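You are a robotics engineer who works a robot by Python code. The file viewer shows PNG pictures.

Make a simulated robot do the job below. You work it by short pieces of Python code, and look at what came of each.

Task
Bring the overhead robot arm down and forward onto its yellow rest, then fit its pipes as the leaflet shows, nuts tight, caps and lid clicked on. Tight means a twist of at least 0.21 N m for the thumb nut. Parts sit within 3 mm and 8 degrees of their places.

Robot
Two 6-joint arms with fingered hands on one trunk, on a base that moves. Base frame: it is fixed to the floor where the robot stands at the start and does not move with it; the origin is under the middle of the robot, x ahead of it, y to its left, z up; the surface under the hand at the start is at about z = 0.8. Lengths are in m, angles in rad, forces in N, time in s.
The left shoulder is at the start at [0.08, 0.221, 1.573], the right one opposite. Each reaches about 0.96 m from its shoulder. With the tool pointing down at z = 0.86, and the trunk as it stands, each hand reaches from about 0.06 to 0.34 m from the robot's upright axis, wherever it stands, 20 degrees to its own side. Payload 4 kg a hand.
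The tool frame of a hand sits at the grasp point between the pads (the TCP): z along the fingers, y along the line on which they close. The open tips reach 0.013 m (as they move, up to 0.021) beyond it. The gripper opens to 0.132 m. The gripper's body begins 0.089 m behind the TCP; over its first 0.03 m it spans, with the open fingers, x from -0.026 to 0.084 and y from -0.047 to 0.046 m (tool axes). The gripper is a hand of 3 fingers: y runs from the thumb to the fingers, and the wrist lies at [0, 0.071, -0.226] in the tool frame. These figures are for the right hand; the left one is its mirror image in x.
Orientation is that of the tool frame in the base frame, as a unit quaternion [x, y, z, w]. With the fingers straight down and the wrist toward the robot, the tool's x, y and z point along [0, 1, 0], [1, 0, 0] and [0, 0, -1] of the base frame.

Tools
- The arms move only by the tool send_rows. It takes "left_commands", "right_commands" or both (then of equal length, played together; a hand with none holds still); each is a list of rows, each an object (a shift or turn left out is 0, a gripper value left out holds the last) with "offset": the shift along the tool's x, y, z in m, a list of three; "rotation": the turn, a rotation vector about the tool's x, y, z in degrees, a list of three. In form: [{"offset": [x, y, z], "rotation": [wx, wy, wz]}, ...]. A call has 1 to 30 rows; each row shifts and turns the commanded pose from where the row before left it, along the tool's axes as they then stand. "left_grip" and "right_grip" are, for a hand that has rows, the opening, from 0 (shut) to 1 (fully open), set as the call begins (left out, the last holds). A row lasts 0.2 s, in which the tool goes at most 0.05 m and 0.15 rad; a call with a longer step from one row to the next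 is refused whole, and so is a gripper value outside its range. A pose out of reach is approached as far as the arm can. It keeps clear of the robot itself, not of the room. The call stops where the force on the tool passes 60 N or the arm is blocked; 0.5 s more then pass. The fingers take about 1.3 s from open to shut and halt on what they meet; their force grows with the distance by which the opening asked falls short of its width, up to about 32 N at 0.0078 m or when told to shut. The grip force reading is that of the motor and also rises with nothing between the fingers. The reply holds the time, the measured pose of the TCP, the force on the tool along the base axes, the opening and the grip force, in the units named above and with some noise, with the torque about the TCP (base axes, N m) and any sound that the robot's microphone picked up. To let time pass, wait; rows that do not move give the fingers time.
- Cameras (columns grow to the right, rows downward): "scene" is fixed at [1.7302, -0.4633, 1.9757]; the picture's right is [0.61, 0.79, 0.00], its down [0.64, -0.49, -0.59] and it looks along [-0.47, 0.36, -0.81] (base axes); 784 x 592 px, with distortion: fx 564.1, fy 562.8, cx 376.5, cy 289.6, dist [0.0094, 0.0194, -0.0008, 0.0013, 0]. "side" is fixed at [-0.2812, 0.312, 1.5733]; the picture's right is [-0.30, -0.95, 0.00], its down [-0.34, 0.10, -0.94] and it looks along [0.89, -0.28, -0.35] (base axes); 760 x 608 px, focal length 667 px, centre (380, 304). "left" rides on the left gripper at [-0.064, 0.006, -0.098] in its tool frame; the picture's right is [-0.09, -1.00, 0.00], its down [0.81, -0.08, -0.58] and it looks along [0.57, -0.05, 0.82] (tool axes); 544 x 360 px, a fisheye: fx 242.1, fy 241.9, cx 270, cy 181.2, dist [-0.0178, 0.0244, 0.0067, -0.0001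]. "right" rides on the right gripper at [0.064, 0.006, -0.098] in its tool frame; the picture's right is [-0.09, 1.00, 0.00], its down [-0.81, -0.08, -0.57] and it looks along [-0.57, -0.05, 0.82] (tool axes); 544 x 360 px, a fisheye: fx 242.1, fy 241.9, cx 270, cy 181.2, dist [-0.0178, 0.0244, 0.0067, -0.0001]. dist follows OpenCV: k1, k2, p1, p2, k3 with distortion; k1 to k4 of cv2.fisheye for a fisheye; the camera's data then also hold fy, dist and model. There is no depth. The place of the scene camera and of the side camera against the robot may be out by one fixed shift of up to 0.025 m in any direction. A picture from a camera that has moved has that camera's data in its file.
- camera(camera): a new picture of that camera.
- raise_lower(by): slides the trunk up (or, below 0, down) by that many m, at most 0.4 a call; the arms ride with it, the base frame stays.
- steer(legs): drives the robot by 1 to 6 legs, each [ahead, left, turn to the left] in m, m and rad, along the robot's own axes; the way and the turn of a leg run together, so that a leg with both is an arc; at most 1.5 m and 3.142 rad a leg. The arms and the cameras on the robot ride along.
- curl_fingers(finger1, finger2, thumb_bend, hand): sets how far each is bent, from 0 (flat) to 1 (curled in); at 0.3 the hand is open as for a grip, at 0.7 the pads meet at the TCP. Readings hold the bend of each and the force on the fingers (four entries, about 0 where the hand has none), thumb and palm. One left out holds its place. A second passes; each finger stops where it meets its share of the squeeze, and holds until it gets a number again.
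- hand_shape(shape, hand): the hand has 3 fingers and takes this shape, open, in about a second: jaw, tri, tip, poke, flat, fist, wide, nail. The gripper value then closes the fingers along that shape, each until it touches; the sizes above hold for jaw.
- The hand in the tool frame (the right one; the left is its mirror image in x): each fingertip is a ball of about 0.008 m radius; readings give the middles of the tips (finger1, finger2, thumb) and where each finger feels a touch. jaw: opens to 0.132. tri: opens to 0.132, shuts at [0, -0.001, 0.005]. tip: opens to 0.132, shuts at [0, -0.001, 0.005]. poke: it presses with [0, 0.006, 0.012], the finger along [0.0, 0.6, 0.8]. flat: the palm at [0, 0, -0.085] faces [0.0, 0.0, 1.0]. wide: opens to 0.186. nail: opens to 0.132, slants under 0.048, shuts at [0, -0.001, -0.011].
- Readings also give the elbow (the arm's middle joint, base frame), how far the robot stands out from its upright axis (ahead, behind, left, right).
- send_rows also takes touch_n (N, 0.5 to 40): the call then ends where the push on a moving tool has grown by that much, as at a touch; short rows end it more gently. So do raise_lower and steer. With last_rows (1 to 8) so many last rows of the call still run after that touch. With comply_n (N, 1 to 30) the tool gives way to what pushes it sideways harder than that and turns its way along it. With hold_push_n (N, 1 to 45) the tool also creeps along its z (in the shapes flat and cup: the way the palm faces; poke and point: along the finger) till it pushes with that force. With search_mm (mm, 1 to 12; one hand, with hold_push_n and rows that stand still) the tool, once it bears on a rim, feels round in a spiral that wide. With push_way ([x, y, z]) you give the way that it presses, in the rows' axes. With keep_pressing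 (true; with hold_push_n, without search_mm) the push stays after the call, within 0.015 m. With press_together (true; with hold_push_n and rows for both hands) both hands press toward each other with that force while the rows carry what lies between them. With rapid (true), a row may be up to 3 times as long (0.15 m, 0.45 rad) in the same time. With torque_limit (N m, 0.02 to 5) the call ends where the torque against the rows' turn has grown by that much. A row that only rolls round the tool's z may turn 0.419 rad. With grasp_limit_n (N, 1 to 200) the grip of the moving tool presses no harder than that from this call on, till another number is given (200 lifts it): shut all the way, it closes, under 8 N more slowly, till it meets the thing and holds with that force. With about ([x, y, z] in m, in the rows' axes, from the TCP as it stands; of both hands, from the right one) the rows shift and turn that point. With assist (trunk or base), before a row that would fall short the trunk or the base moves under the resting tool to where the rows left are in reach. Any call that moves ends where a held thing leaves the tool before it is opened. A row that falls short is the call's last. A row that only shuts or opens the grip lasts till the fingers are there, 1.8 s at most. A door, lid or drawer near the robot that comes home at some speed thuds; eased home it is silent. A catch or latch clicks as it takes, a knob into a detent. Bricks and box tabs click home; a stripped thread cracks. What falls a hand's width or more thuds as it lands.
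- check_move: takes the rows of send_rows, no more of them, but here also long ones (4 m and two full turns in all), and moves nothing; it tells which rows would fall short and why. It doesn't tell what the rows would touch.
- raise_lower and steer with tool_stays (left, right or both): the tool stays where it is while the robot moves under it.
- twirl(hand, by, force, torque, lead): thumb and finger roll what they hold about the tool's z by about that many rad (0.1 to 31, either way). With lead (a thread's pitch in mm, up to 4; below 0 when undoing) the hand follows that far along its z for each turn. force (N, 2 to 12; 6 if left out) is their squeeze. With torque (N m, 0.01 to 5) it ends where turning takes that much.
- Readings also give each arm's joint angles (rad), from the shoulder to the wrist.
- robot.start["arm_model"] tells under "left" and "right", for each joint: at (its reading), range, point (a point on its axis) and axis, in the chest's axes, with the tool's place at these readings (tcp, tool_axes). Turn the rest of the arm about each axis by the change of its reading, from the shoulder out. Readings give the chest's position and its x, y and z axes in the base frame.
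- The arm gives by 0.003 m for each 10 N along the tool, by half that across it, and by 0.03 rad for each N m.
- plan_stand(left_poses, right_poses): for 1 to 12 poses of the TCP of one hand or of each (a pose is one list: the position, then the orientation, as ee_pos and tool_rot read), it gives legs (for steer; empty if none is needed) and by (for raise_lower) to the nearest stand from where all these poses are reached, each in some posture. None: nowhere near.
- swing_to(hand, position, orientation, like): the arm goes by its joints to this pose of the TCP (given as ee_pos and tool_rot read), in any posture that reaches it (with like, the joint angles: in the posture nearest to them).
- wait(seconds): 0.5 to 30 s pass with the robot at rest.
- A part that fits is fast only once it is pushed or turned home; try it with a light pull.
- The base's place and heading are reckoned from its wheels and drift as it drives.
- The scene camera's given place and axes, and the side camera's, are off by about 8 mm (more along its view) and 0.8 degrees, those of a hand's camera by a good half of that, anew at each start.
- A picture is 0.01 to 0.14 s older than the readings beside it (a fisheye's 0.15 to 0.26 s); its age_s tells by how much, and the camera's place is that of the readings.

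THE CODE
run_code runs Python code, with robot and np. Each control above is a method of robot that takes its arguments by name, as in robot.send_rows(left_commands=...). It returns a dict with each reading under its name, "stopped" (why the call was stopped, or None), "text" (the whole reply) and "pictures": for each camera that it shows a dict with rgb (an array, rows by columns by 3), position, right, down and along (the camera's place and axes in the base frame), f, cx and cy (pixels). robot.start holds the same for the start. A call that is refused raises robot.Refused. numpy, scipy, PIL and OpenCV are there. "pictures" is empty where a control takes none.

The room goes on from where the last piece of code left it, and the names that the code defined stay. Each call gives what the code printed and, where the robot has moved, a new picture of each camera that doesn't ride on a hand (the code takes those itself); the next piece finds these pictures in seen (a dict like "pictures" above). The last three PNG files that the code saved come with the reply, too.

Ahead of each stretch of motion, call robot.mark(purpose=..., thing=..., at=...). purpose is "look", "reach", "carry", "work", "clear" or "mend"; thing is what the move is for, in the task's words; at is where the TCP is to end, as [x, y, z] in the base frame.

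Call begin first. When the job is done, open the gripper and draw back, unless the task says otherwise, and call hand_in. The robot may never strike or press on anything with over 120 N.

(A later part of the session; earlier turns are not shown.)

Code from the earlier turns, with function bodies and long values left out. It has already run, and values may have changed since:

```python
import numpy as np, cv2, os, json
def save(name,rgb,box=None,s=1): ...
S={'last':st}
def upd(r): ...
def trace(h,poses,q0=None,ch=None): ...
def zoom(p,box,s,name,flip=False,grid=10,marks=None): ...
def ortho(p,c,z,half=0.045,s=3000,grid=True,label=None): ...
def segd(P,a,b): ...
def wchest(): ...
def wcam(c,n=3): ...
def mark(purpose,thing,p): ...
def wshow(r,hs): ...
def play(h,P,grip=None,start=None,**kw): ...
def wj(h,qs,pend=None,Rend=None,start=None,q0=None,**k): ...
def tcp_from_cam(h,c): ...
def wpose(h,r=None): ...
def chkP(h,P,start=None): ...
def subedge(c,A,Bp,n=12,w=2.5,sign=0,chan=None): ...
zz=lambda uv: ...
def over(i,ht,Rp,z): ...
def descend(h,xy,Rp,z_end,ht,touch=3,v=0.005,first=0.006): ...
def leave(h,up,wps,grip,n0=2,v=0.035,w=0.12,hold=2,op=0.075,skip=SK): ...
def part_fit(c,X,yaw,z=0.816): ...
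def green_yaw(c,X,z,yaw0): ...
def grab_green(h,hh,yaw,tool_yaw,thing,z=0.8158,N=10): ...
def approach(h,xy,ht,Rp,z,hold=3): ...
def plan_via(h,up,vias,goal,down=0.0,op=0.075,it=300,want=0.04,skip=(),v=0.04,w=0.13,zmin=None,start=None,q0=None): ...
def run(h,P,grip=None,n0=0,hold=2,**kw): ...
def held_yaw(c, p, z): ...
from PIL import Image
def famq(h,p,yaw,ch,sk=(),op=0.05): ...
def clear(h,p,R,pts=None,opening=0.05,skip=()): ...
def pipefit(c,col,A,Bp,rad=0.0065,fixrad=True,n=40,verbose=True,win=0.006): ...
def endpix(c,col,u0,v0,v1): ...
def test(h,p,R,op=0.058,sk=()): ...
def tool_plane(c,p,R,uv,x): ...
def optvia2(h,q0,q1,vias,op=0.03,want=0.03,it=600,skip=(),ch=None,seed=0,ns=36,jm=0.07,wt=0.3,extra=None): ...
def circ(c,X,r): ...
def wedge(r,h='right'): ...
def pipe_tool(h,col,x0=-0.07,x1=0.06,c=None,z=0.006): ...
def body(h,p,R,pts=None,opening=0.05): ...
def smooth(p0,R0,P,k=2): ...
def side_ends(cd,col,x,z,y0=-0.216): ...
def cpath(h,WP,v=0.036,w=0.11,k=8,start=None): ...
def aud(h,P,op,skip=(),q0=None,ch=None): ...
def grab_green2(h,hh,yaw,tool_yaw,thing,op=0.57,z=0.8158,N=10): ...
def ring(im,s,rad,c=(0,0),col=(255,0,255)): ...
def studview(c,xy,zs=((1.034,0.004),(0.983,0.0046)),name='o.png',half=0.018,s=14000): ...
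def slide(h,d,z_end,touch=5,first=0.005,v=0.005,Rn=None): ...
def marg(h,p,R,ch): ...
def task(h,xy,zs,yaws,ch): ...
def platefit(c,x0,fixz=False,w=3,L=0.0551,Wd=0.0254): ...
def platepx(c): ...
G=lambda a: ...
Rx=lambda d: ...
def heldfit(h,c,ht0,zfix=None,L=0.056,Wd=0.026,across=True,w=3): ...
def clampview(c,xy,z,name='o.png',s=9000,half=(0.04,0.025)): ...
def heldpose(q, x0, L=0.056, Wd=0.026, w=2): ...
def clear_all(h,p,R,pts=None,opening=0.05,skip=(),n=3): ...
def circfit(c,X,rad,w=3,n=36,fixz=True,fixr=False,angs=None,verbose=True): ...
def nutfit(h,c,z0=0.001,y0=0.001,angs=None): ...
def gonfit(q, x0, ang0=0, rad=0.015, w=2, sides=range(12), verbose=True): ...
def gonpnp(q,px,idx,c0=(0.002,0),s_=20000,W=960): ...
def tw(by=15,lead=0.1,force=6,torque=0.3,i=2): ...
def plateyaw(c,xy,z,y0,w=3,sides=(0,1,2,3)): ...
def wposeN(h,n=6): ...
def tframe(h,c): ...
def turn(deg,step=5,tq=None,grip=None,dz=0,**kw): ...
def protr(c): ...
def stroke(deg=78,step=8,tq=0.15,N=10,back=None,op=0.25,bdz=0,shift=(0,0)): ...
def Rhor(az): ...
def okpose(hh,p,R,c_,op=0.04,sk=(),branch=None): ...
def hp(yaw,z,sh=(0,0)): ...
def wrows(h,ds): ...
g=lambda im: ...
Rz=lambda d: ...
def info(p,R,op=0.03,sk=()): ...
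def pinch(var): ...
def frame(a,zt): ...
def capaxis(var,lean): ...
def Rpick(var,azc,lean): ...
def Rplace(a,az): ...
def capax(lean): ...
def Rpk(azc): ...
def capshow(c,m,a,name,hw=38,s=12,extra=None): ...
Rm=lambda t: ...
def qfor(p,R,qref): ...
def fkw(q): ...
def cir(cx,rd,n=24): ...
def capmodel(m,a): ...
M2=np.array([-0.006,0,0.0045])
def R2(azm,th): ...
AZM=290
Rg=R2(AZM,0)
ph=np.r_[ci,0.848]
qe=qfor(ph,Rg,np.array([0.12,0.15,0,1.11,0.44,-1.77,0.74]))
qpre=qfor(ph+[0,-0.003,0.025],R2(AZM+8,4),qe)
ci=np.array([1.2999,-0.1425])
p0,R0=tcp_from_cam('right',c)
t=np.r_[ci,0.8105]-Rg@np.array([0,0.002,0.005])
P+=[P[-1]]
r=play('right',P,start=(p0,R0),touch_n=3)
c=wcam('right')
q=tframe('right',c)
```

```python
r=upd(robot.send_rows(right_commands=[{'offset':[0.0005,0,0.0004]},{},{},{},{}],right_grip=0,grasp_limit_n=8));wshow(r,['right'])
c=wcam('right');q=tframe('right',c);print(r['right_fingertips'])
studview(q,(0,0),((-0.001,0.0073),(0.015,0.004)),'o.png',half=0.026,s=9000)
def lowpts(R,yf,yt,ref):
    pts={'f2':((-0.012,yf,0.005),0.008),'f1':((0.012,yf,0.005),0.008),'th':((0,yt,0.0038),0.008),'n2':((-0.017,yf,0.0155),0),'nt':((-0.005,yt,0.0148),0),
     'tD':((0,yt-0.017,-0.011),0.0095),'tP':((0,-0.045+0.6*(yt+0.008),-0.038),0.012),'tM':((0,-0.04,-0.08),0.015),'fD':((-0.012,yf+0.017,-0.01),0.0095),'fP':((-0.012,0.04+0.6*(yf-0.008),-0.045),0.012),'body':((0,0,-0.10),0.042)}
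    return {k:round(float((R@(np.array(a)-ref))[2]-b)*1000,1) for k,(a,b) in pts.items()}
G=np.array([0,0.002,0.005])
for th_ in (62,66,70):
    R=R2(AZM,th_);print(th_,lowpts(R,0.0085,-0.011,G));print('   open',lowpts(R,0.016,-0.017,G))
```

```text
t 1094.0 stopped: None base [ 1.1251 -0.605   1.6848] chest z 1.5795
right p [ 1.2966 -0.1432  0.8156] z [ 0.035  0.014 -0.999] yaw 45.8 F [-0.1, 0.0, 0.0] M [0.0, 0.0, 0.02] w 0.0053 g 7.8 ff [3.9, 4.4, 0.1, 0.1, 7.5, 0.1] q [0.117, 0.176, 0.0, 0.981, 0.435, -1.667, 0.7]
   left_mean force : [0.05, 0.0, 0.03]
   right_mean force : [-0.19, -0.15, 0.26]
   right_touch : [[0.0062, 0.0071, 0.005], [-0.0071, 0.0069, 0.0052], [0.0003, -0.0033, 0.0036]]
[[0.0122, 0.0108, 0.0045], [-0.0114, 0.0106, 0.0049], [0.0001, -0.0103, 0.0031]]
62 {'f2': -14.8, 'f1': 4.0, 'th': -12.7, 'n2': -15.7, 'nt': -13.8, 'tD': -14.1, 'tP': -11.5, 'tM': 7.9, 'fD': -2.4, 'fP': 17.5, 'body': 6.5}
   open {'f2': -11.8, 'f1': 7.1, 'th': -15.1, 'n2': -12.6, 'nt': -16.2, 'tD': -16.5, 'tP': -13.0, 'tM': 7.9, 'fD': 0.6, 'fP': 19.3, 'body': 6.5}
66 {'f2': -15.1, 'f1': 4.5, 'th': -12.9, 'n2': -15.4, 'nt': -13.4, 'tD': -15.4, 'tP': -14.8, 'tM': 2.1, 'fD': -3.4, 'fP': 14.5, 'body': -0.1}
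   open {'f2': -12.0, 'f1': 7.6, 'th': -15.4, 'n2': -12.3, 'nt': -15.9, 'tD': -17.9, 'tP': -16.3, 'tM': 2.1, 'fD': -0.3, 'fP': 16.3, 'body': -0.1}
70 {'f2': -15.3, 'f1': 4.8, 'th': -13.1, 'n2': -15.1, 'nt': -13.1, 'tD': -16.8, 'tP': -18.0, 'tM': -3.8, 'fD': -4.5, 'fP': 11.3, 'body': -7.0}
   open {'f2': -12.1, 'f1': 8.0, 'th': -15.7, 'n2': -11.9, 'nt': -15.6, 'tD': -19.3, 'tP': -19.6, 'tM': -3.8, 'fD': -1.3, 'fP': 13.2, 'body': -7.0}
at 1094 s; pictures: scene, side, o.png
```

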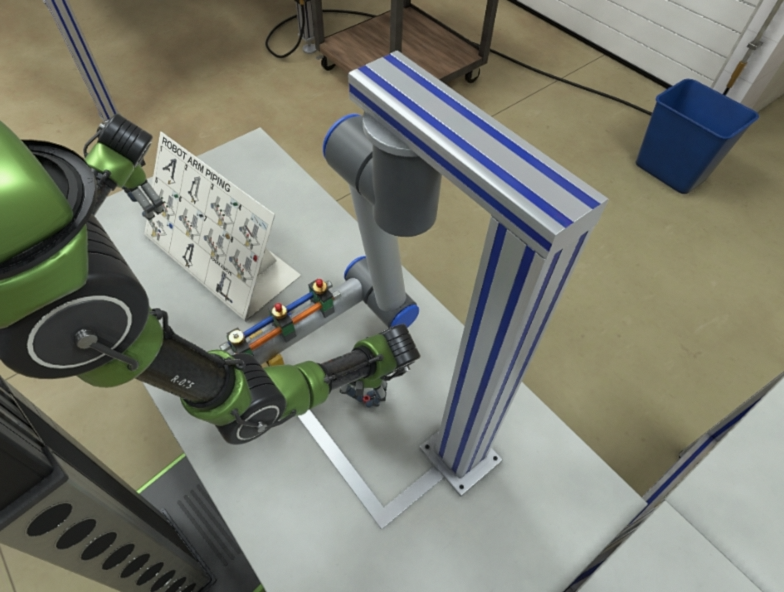

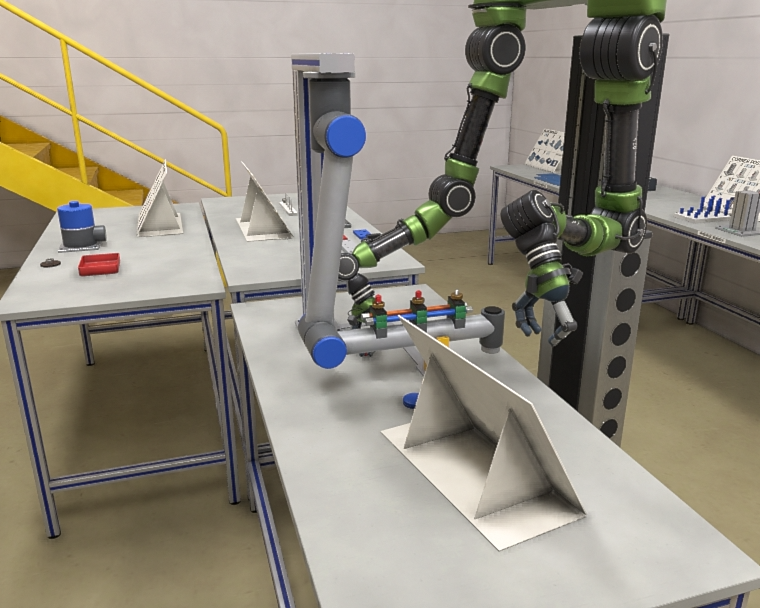

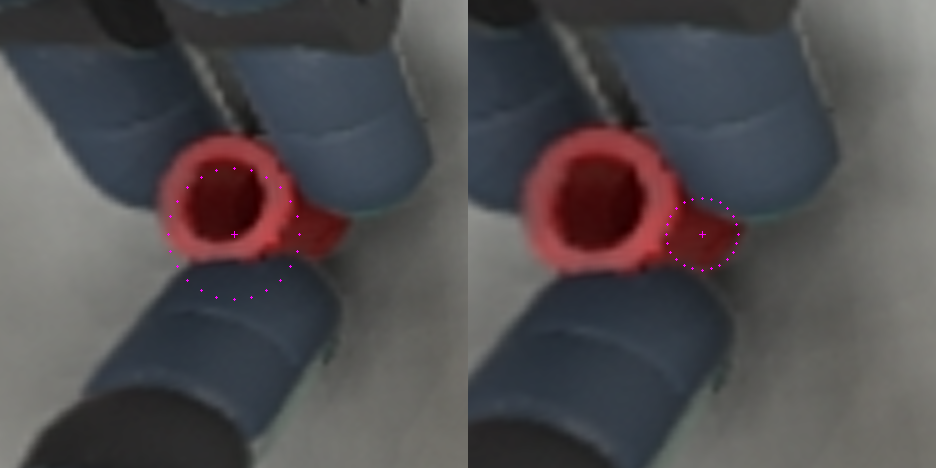

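```python
assert r['right_grasp_force']>4
p0,R0=wpose('right');g0=p0+R0@G;print(g0)
ths=[1,5,12,20,28,36,44,52,59,64,66,66];zs=[0.813,0.817,0.8195,0.821,0.8215,0.822,0.822,0.822,0.822,0.8215,0.8205,0.8195]
P=[(np.r_[g0[:2],z]-R2(AZM,t)@G,R2(AZM,t)) for t,z in zip(ths,zs)];P+=[P[-1]]
aud('right',P,0.006);assert chkP('right',P,(p0,R0))
mark('mend','red cap that fell',P[-1][0])
r=play('right',P,start=(p0,R0),touch_n=3)
c=wcam('right',5);save('a.png',c['rgb'],s=2);p,R=tcp_from_cam('right',c);print(p+R@G)
cs=wcam('side',6);zoom(cs,(340,300,460,380),8,'b.png',grid=0)
```

```text
[ 1.2982 -0.1417  0.8107]
right 13 clear [45, 53, 67, 80, 74, 65, 55, 43, 31, 22, 17, 16, 16] (0.016, 'hand-table') ikerr 0.0001 jm 0.35 col 0.135 dq 0.22 qend [ 0.51 -0.15  0.    0.96  1.14 -1.11 -0.69]
t 1096.8 stopped: None base [ 1.1251 -0.605   1.6848] chest z 1.5799
right p [ 1.2986 -0.1463  0.8201] z [-0.282  0.869 -0.407] yaw 29.6 F [0.5, 0.0, -1.3] M [0.0, 0.03, 0.05] w 0.0058 g 7.6 ff [4.5, 6.2, 0.1, 0.0, 7.3, 0.0] q [0.527, -0.159, 0.0, 0.979, 1.129, -1.124, -0.696]
   right_touch : [[0.0056, 0.0072, 0.0042], [-0.0069, 0.0063, 0.0038], [-0.0009, -0.0045, 0.0041]]
[ 1.2988 -0.141   0.8189]
at 1097 s; pictures: scene, side, a.png, b.png
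```

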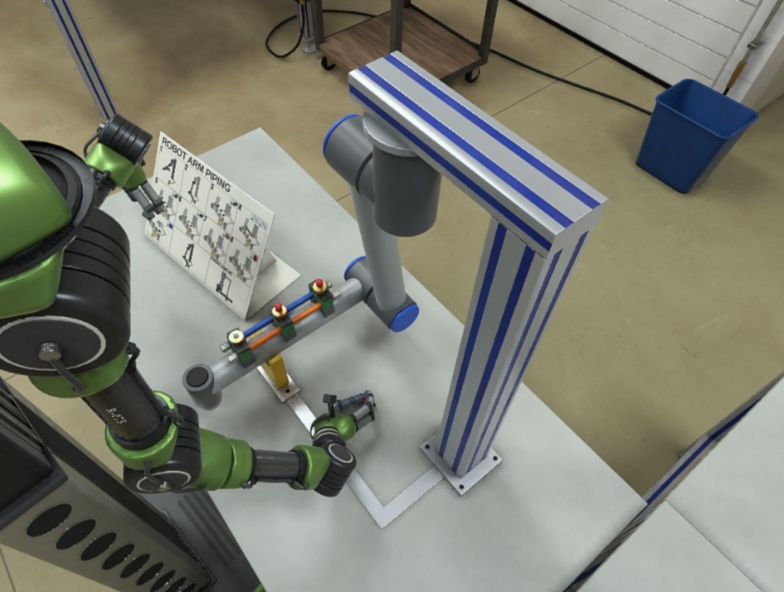

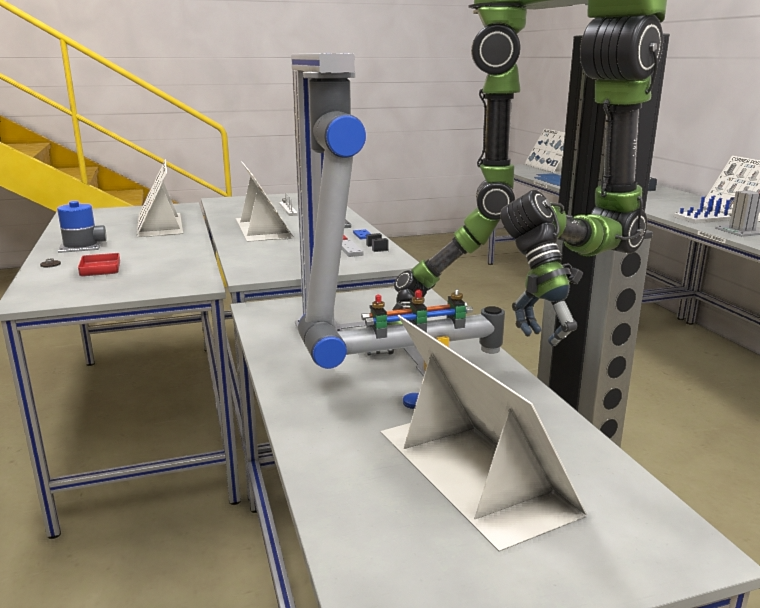

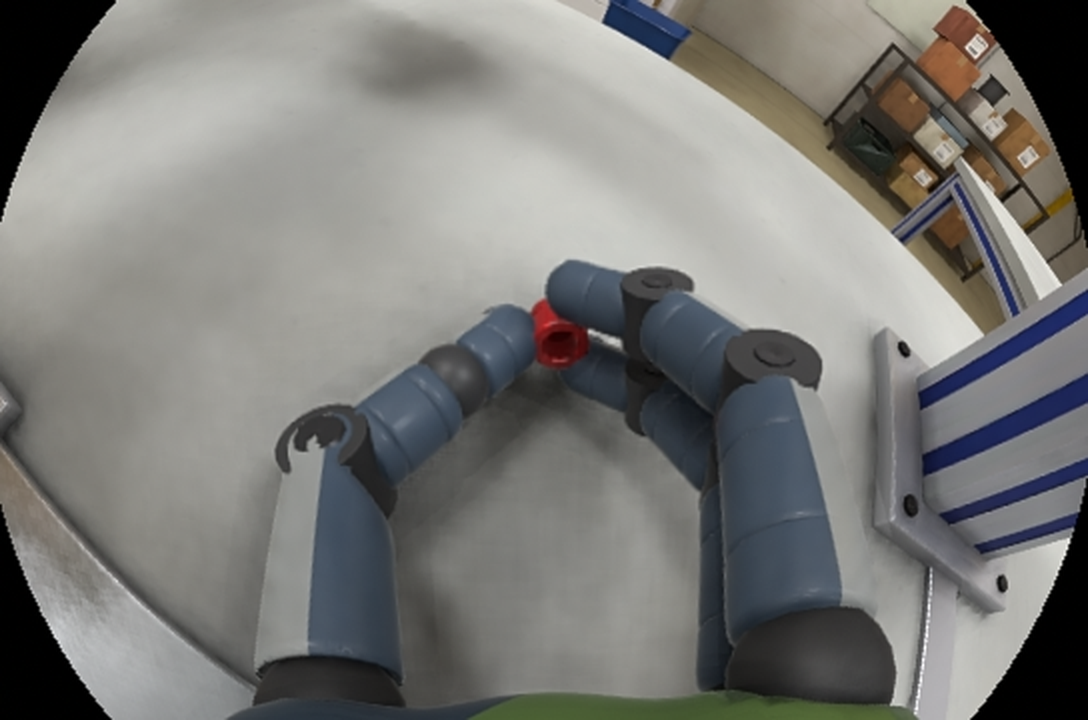

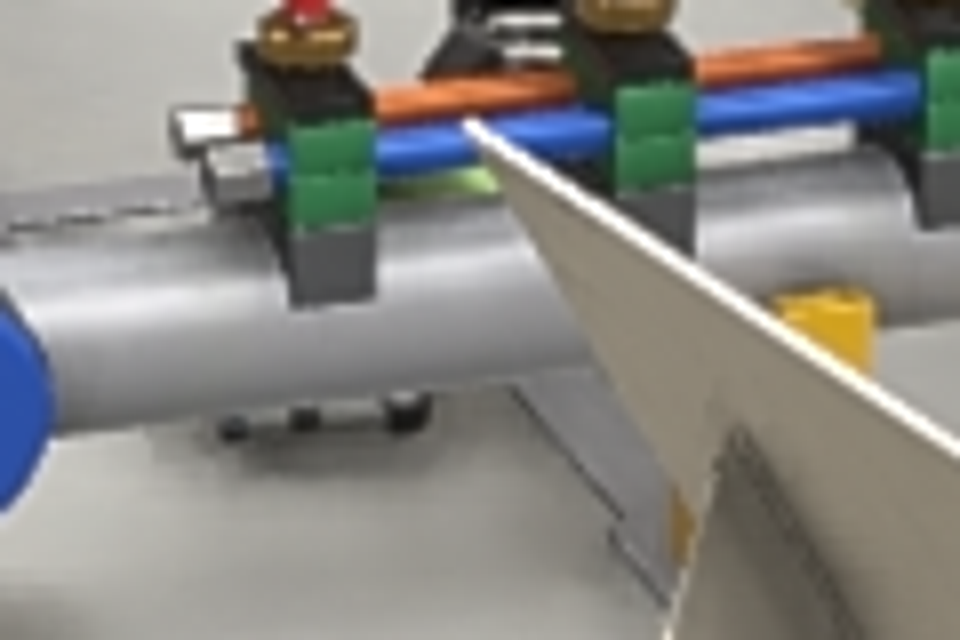

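```python
r=upd(robot.send_rows(right_commands=wrows('right',[(0,0,-0.0005),(0,0,0),(0,0,0)]),right_grip=0.15));wshow(r,['right'])
c=wcam('right',6);save('a.png',c['rgb'],s=2);p,R=tcp_from_cam('right',c);print(p+R@G,r['right_fingertips'])
Image.fromarray(ortho(c,(p+R@G)[:2],0.808,0.03,13000)).save('c.png')
```

```text
t 1098.5 stopped: None base [ 1.1251 -0.605   1.6848] chest z 1.5799
right p [ 1.2984 -0.1464  0.82  ] z [-0.282  0.868 -0.408] yaw 29.7 F [0.1, -1.1, 0.3] M [-0.03, -0.01, 0.03] w 0.0199 g 0.1 ff [0.0, 0.1, 0.0, 0.0, 0.0, 0.0] q [0.525, -0.161, 0.0, 0.979, 1.129, -1.124, -0.693]
   left_mean force : [-0.14, -0.67, 0.33]
   right_mean force : [0.02, -0.26, 0.49]
[ 1.2986 -0.1412  0.8188] [[0.0115, 0.0179, 0.005], [-0.0122, 0.0182, 0.0049], [0.0002, -0.0187, 0.0042]]
at 1098 s; pictures: scene, side, a.png, c.png
```

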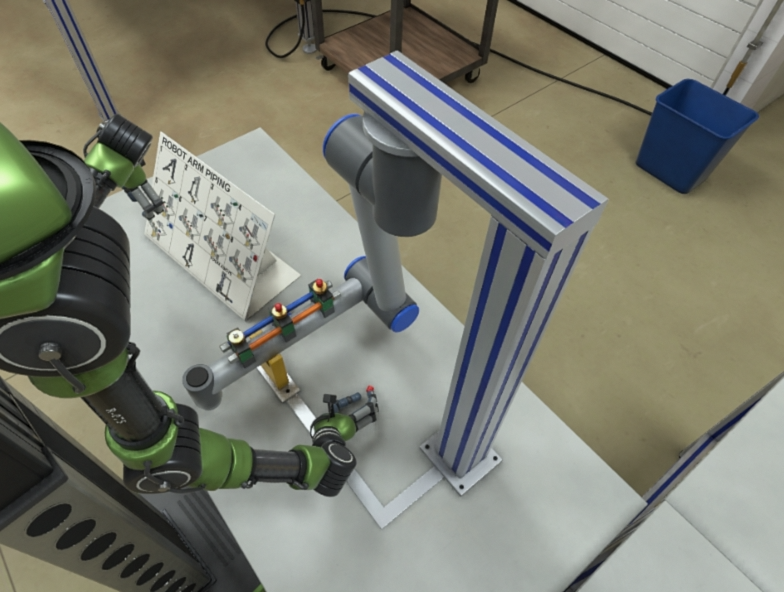

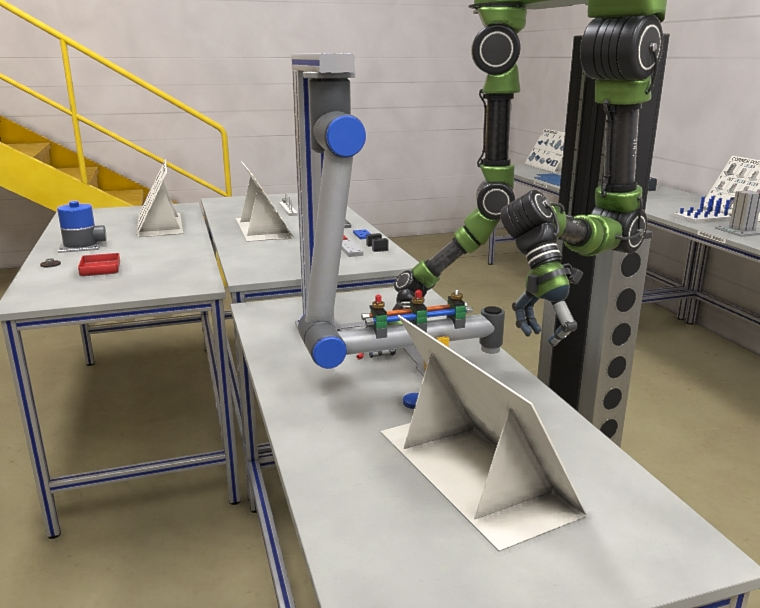

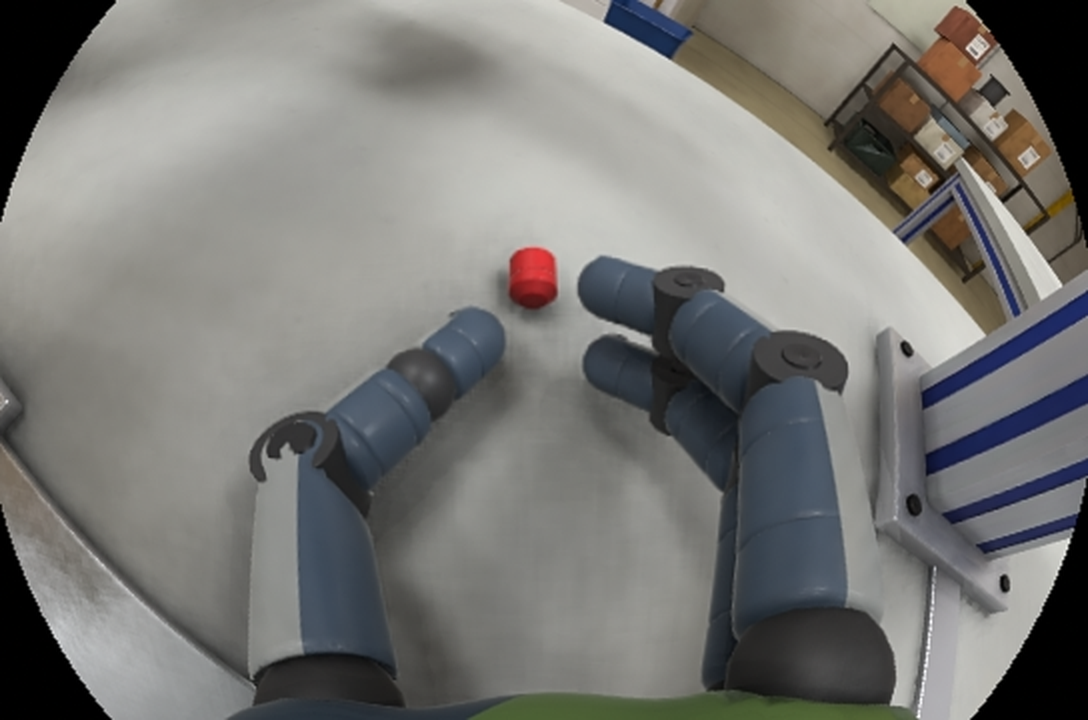

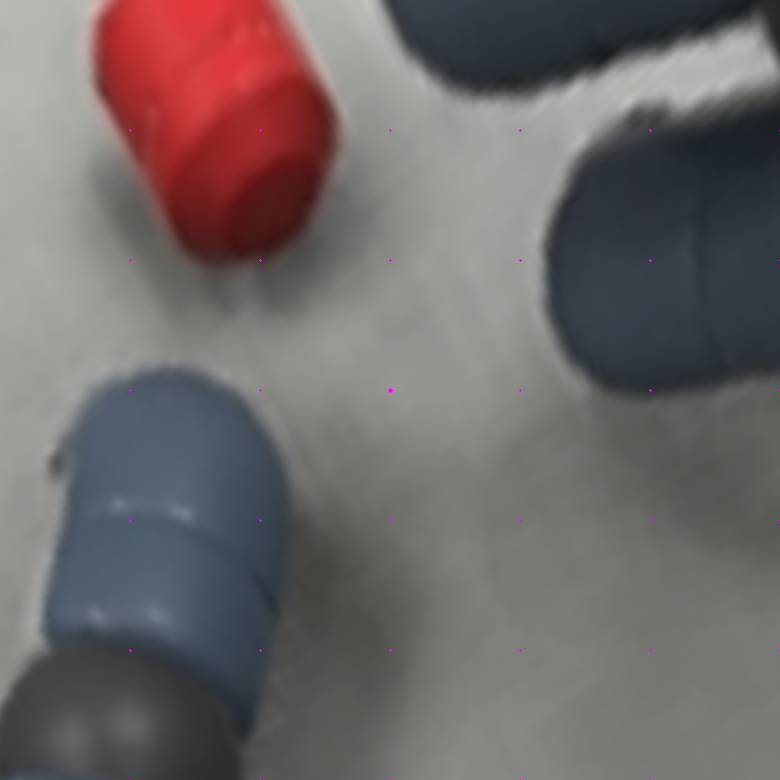

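```python
cl0=np.array([1.2850,-0.1170])
im=ortho(c,cl0,0.8078,0.02,18000);Image.fromarray(im).save('c.png')
sc=wcam('scene',8);Image.fromarray(ortho(sc,cl0,0.8078,0.03,8000)).save('b.png')
def capmodel(m,a):
    a=a/np.linalg.norm(a);e1=np.cross(a,[0.3,0.2,0.9]);e1/=np.linalg.norm(e1);e2=np.cross(a,e1);X=[]
    for d,rd in ((0,0.0073),(0.0096,0.0074),(0.013,0.0074),(0.017,0.0038)):
        X+=[m-a*d+rd*(e1*np.cos(t)+e2*np.sin(t)) for t in np.linspace(0,2*np.pi,28,endpoint=False)]
    return np.array(X)
aw=np.array([np.cos(np.radians(121)),np.sin(np.radians(121)),0]);top=np.r_[p[:2]*0+(1.2986-0.0090,-0.1412+0.0142),0.8078]
capshow(c,top+aw*0.017,aw,'a.png',hw=30,s=14)
```

```text
at 1098 s; pictures: c.png, b.png, a.png
```

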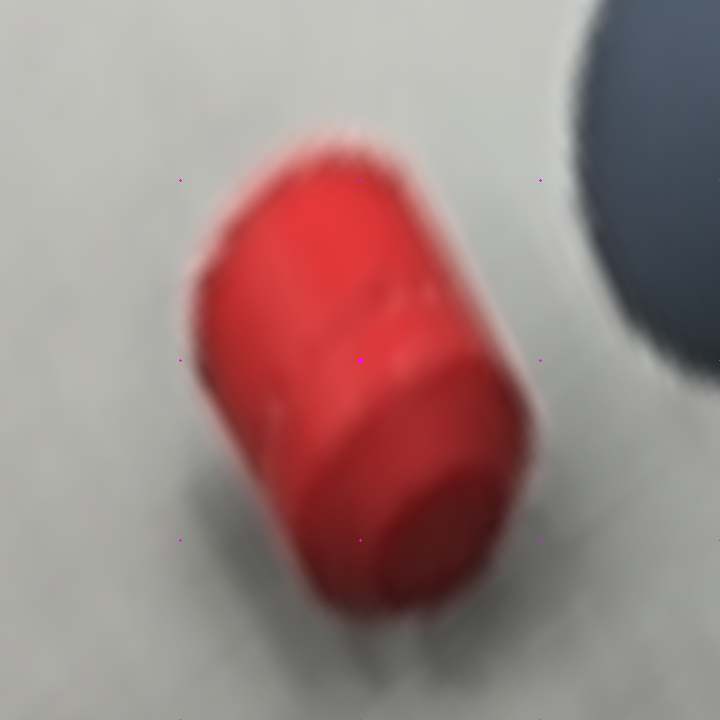

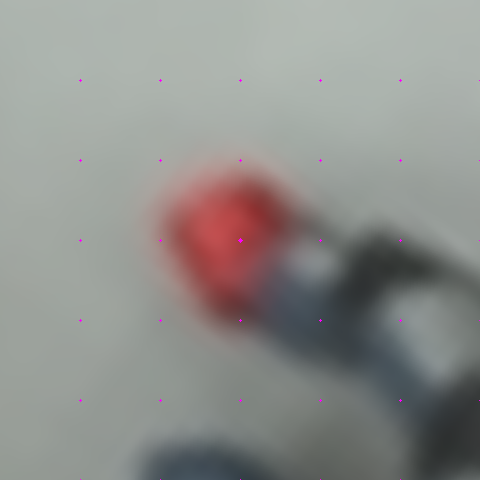

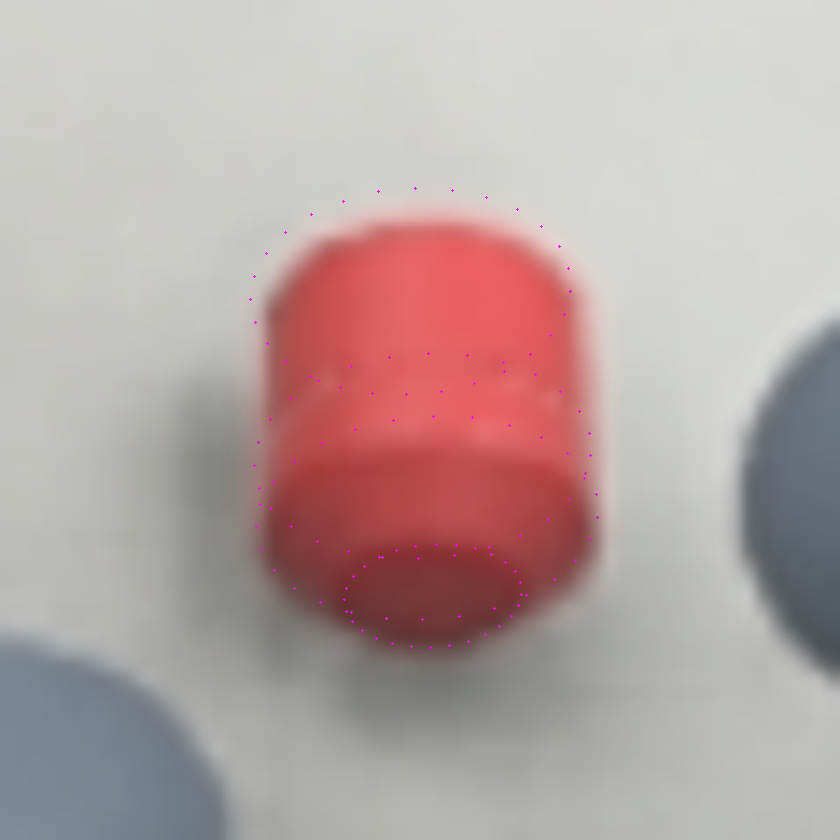

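```python
AZ2=299.5;aw=-np.array([np.cos(np.radians(AZ2)),np.sin(np.radians(AZ2)),0]);lat=np.cross(aw,[0,0,1.])
pp=top+aw*0.006
p0,R0=tcp_from_cam('right',c);m0=p0+R0@M2;print(m0,(m0-pp)@aw,(m0-pp)@lat)
M2=np.array([-0.006,-0.0003,0.0045])
W=[(-0.019,0.6*((m0-pp)@lat),0.8145,293,65),(-0.015,0.15*((m0-pp)@lat),0.815,297,64),(-0.010,0,0.8145,AZ2,63),(-0.005,0,0.814,AZ2,63),(-0.001,0,0.8135,AZ2,63),(0,0,0.8135,AZ2,63)]
P=[(np.r_[(pp+aw*s+lat*l)[:2],z]-R2(az,t)@M2,R2(az,t)) for s,l,z,az,t in W];P+=[P[-1]]*2
for p_,R_ in P[:6]: print([round(float(segd(np.array([p_+R_@np.array(t)]),top+aw*0.004,top+aw*0.012)[0]-0.0154)*1000,1) for t in r['right_fingertips']])
assert chkP('right',P,(p0,R0))
r=play('right',P,start=(p0,R0),touch_n=3)
def pinchview(name='c.png',zc=0.8078):
    c=wcam('right',6);p,R=tcp_from_cam('right',c);m=p+R@M2;print('M',m,[(p+R@np.array(t)).round(4) for t in S['last']['right_fingertips']])
    im=ortho(c,m[:2],zc,0.03,13000)
    for t in S['last']['right_fingertips']: im=ring(im,13000,0.008,(R@(np.array(t)-M2))[:2],(0,255,0))
    Image.fromarray(im).save(name);return c
c=pinchview()
```

```text
[ 1.3004 -0.1438  0.8133] -0.02590148624805012 0.0011470695724376141
[15.6, 13.2, 9.2]
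[14.6, 9.9, 8.1]
[13.7, 7.1, 6.2]
[13.2, 5.9, 4.6]
[13.0, 5.6, 4.1]
[13.1, 5.6, 4.1]
t 1100.3 stopped: None base [ 1.1251 -0.605   1.6848] chest z 1.5799
right p [ 1.2848 -0.1251  0.8202] z [-0.405  0.795 -0.452] yaw 40.0 F [-0.5, -0.4, -0.4] M [0.01, 0.03, 0.01] w 0.0199 g 0.0 ff [0.0, 0.0, 0.0, 0.1, 0.0, 0.0] q [0.48, -0.061, 0.0, 0.922, 1.012, -1.211, -0.656]
   left_mean force : [0.2, -0.01, -0.24]
   right_mean force : [-0.23, -0.3, -0.12]
M [ 1.2863 -0.1226  0.8133] [array([ 1.2885, -0.1089,  0.8343]), array([ 1.3027, -0.1124,  0.8157]), array([ 1.2699, -0.1327,  0.8109])]
at 1100 s; pictures: scene, side, c.png
```

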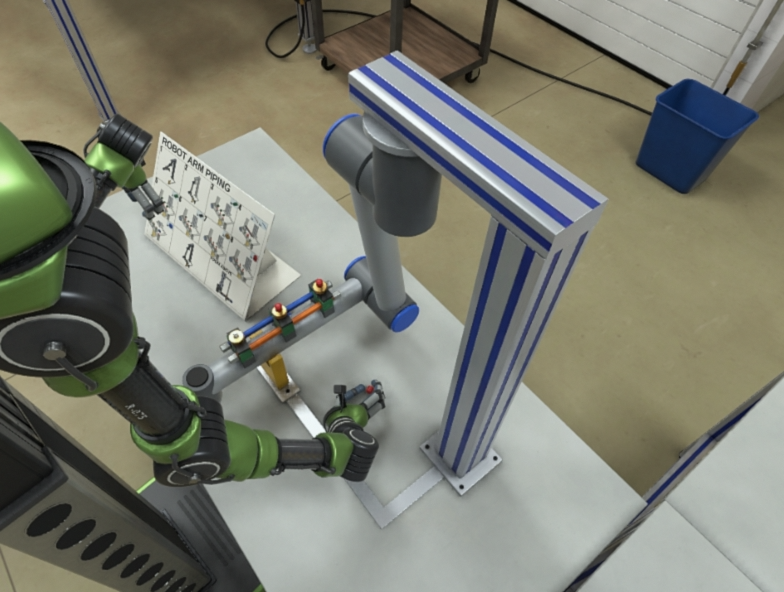

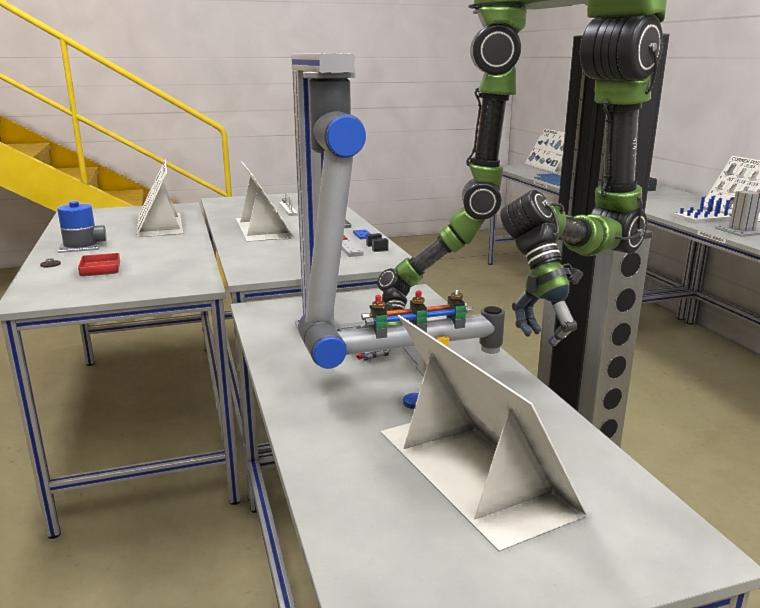

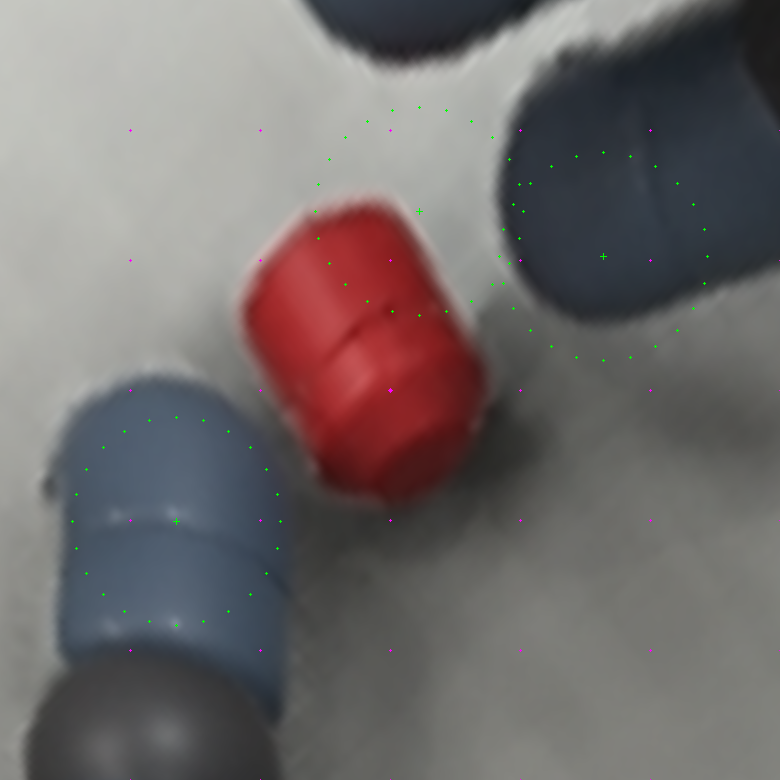

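```python
ds=[(-0.0003,-0.0002,-0.0008)]+[(0,0,-0.0008)]*7
r=upd(robot.send_rows(right_commands=wrows('right',ds),right_grip=0.112,touch_n=2.5));wshow(r,['right'])
c=pinchview()
```

```text
t 1102.4 stopped: stopped in row 7 (right hand): the force on the tool changed by as much as was asked; the commanded pose now lies on the row's line, as far along as the tool got base [ 1.1251 -0.605   1.6848] chest z 1.5799
right p [ 1.2853 -0.1251  0.8179] z [-0.408  0.795 -0.45 ] yaw 40.1 F [-0.2, 0.5, -0.2] M [0.02, 0.01, 0.01] w 0.015 g 0.0 ff [0.0, 0.0, 0.0, 0.0, 0.8, 0.0] q [0.478, -0.051, 0.0, 0.899, 1.016, -1.206, -0.667]
   right_touch : [None, None, [-0.0043, -0.0168, 0.0152]]
   stopped in row 7 (right hand) : the force on the tool changed by as much as was asked; the commanded pose now lies on the row's line, as far along as the tool got
M [ 1.2868 -0.1226  0.811 ] [array([ 1.2871, -0.1103,  0.8309]), array([ 1.3014, -0.1141,  0.8117]), array([ 1.2722, -0.1314,  0.8097])]
at 1102 s; pictures: scene, side, c.png
```

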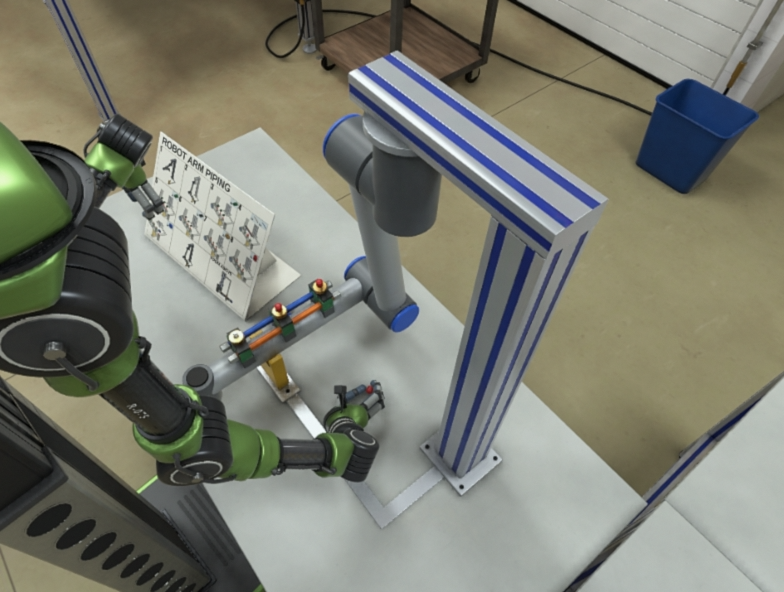

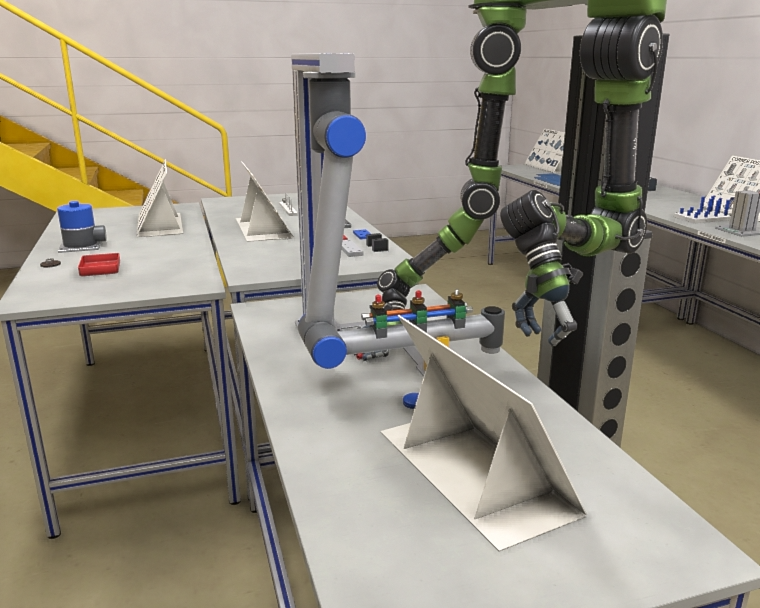

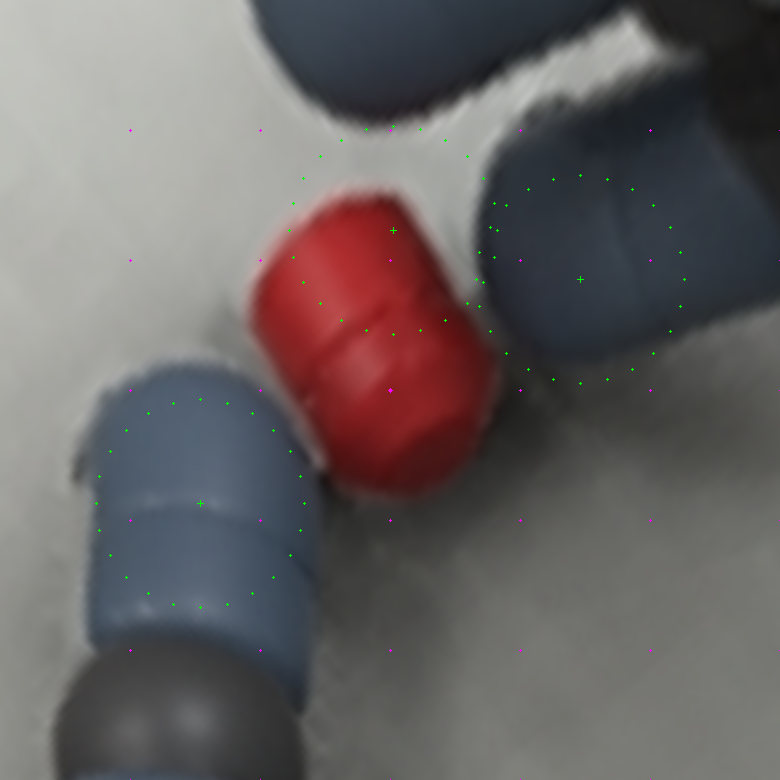

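```python
ds=[tuple(aw*0.0007+[0,0,-0.0002]),(0,0,-0.0005),(0,0,0),(0,0,0)]
r=upd(robot.send_rows(right_commands=wrows('right',ds),right_grip=0,grasp_limit_n=3));wshow(r,['right'])
c=pinchview()
p0,R0=tcp_from_cam('right',c);m0=p0+R0@M2
ths=[62,56,48,40,32,24,16,8,1,-3,-3];zs=[0.0018,0.0038,0.005,0.0052,0.0052,0.0052,0.005,0.0045,0.0037,0.0028,0.002]
P=[(m0+[0,0,z]-R2(AZ2,t)@M2,R2(AZ2,t)) for t,z in zip(ths,zs)]
aud('right',P,0.008);print(chkP('right',P,(p0,R0)))
```

```text
t 1103.6 stopped: None base [ 1.1251 -0.605   1.6848] chest z 1.5799
right p [ 1.2845 -0.1237  0.8167] z [-0.407  0.794 -0.452] yaw 40.0 F [0.2, 0.3, 1.2] M [0.02, -0.03, 0.0] w 0.005 g 3.0 ff [0.0, 3.1, 0.0, 0.0, 3.2, 0.1] q [0.475, -0.047, 0.0, 0.892, 1.019, -1.201, -0.67]
   left_mean force : [-0.2, 0.36, 0.2]
   right_mean force : [-0.04, -0.24, 0.85]
   right_touch : [None, [-0.0102, 0.007, 0.0061], [-0.0042, -0.0062, 0.0047]]
M [ 1.286  -0.1212  0.8097] [array([ 1.2794, -0.1143,  0.8276]), array([ 1.2981, -0.1127,  0.8093]), array([ 1.2741, -0.1275,  0.8098])]
right 11 clear [21, 33, 46, 57, 66, 69, 52, 36, 24, 17, 18] (0.017, 'cam-elbow') ikerr 0.0001 jm 0.35 col 0.179 dq 0.22 qend [ 0.05  0.37  0.    0.67  0.36 -1.65  0.6 ]
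True
at 1104 s; pictures: scene, side, c.png
```

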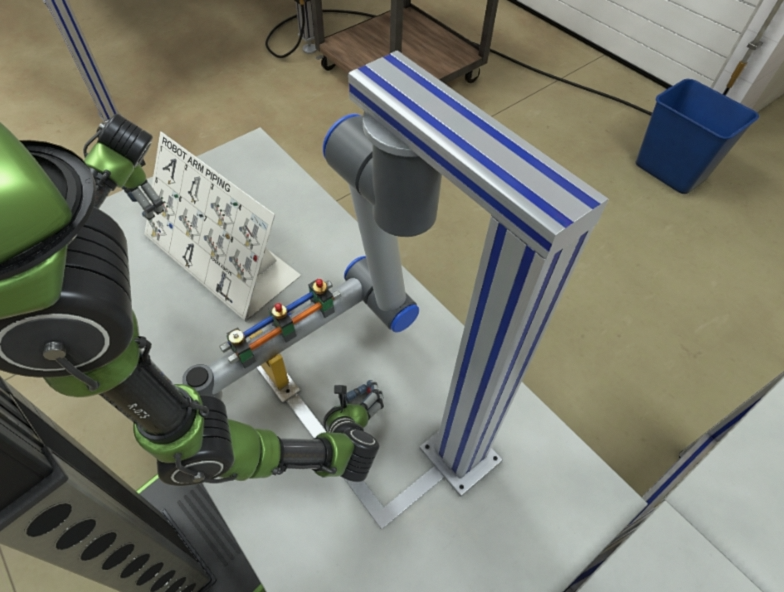

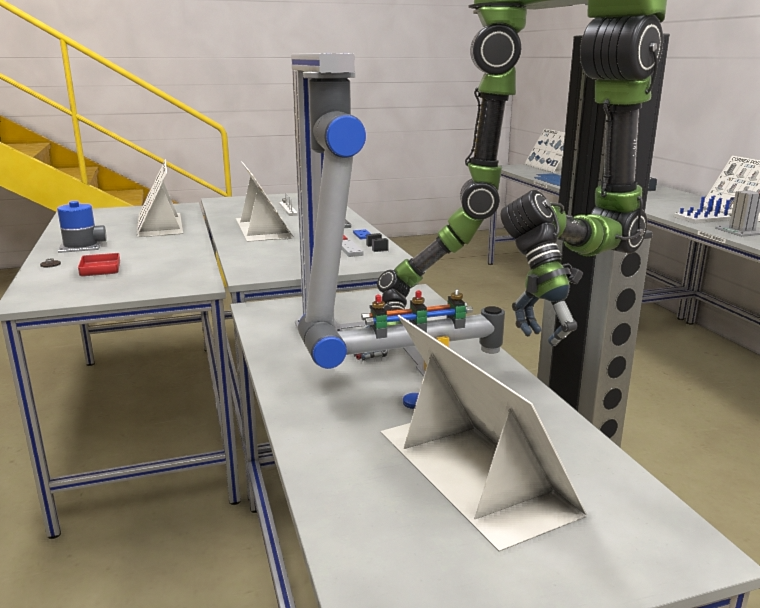

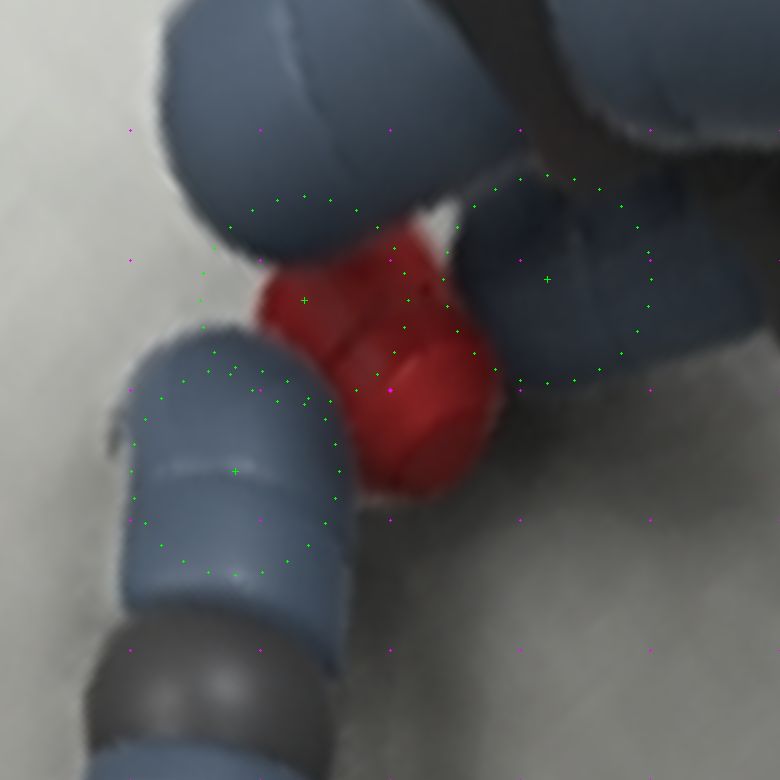

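```python
fr=[0,0.05,0.17,0.32,0.48,0.64,0.79,0.91,0.98,1,1]
zs=[0.0018,0.0038,0.0052,0.0055,0.0055,0.0055,0.0052,0.0047,0.0039,0.003,0.0022]
P=[(m0+[0,0,z]-aw*0.025*f-R2(AZ2,t)@M2,R2(AZ2,t)) for t,z,f in zip(ths,zs,fr)]
aud('right',P,0.008);assert chkP('right',P,(p0,R0))
mark('mend','red cap that fell',P[-1][0])
r=play('right',P,start=(p0,R0))
c=wcam('right',3);q=tframe('right',c);p,R=tcp_from_cam('right',c);print(p+R@M2,r['right_fingertips'])
save('a.png',c['rgb'],(190,90,350,250),6)
```

```text
right 11 clear [21, 33, 47, 57, 66, 73, 71, 58, 46, 40, 40] (0.021, 'hand-table') ikerr 0.0001 jm 0.3 col 0.176 dq 0.22 qend [ 0.08  0.28  0.    0.82  0.35 -1.7   0.6 ]
t 1106.1 stopped: None base [ 1.1251 -0.605   1.6848] chest z 1.579
right p [ 1.2942 -0.1411  0.8162] z [ 0.058 -0.03  -0.998] yaw 55.7 F [0.0, 0.1, 3.4] M [0.03, -0.02, 0.04] w 0.0059 g 3.0 ff [0.0, 3.6, 0.0, 0.1, 3.2, 0.0] q [0.073, 0.25, 0.0, 0.876, 0.351, -1.728, 0.609]
   right_touch : [None, [-0.0106, 0.006, 0.0059], [-0.0037, -0.0063, 0.0051]]
[ 1.2992 -0.1449  0.8121] [[0.0131, 0.0063, 0.0046], [-0.0121, 0.0126, 0.0048], [0.0001, -0.0123, 0.0043]]
at 1106 s; pictures: scene, side, a.png
```

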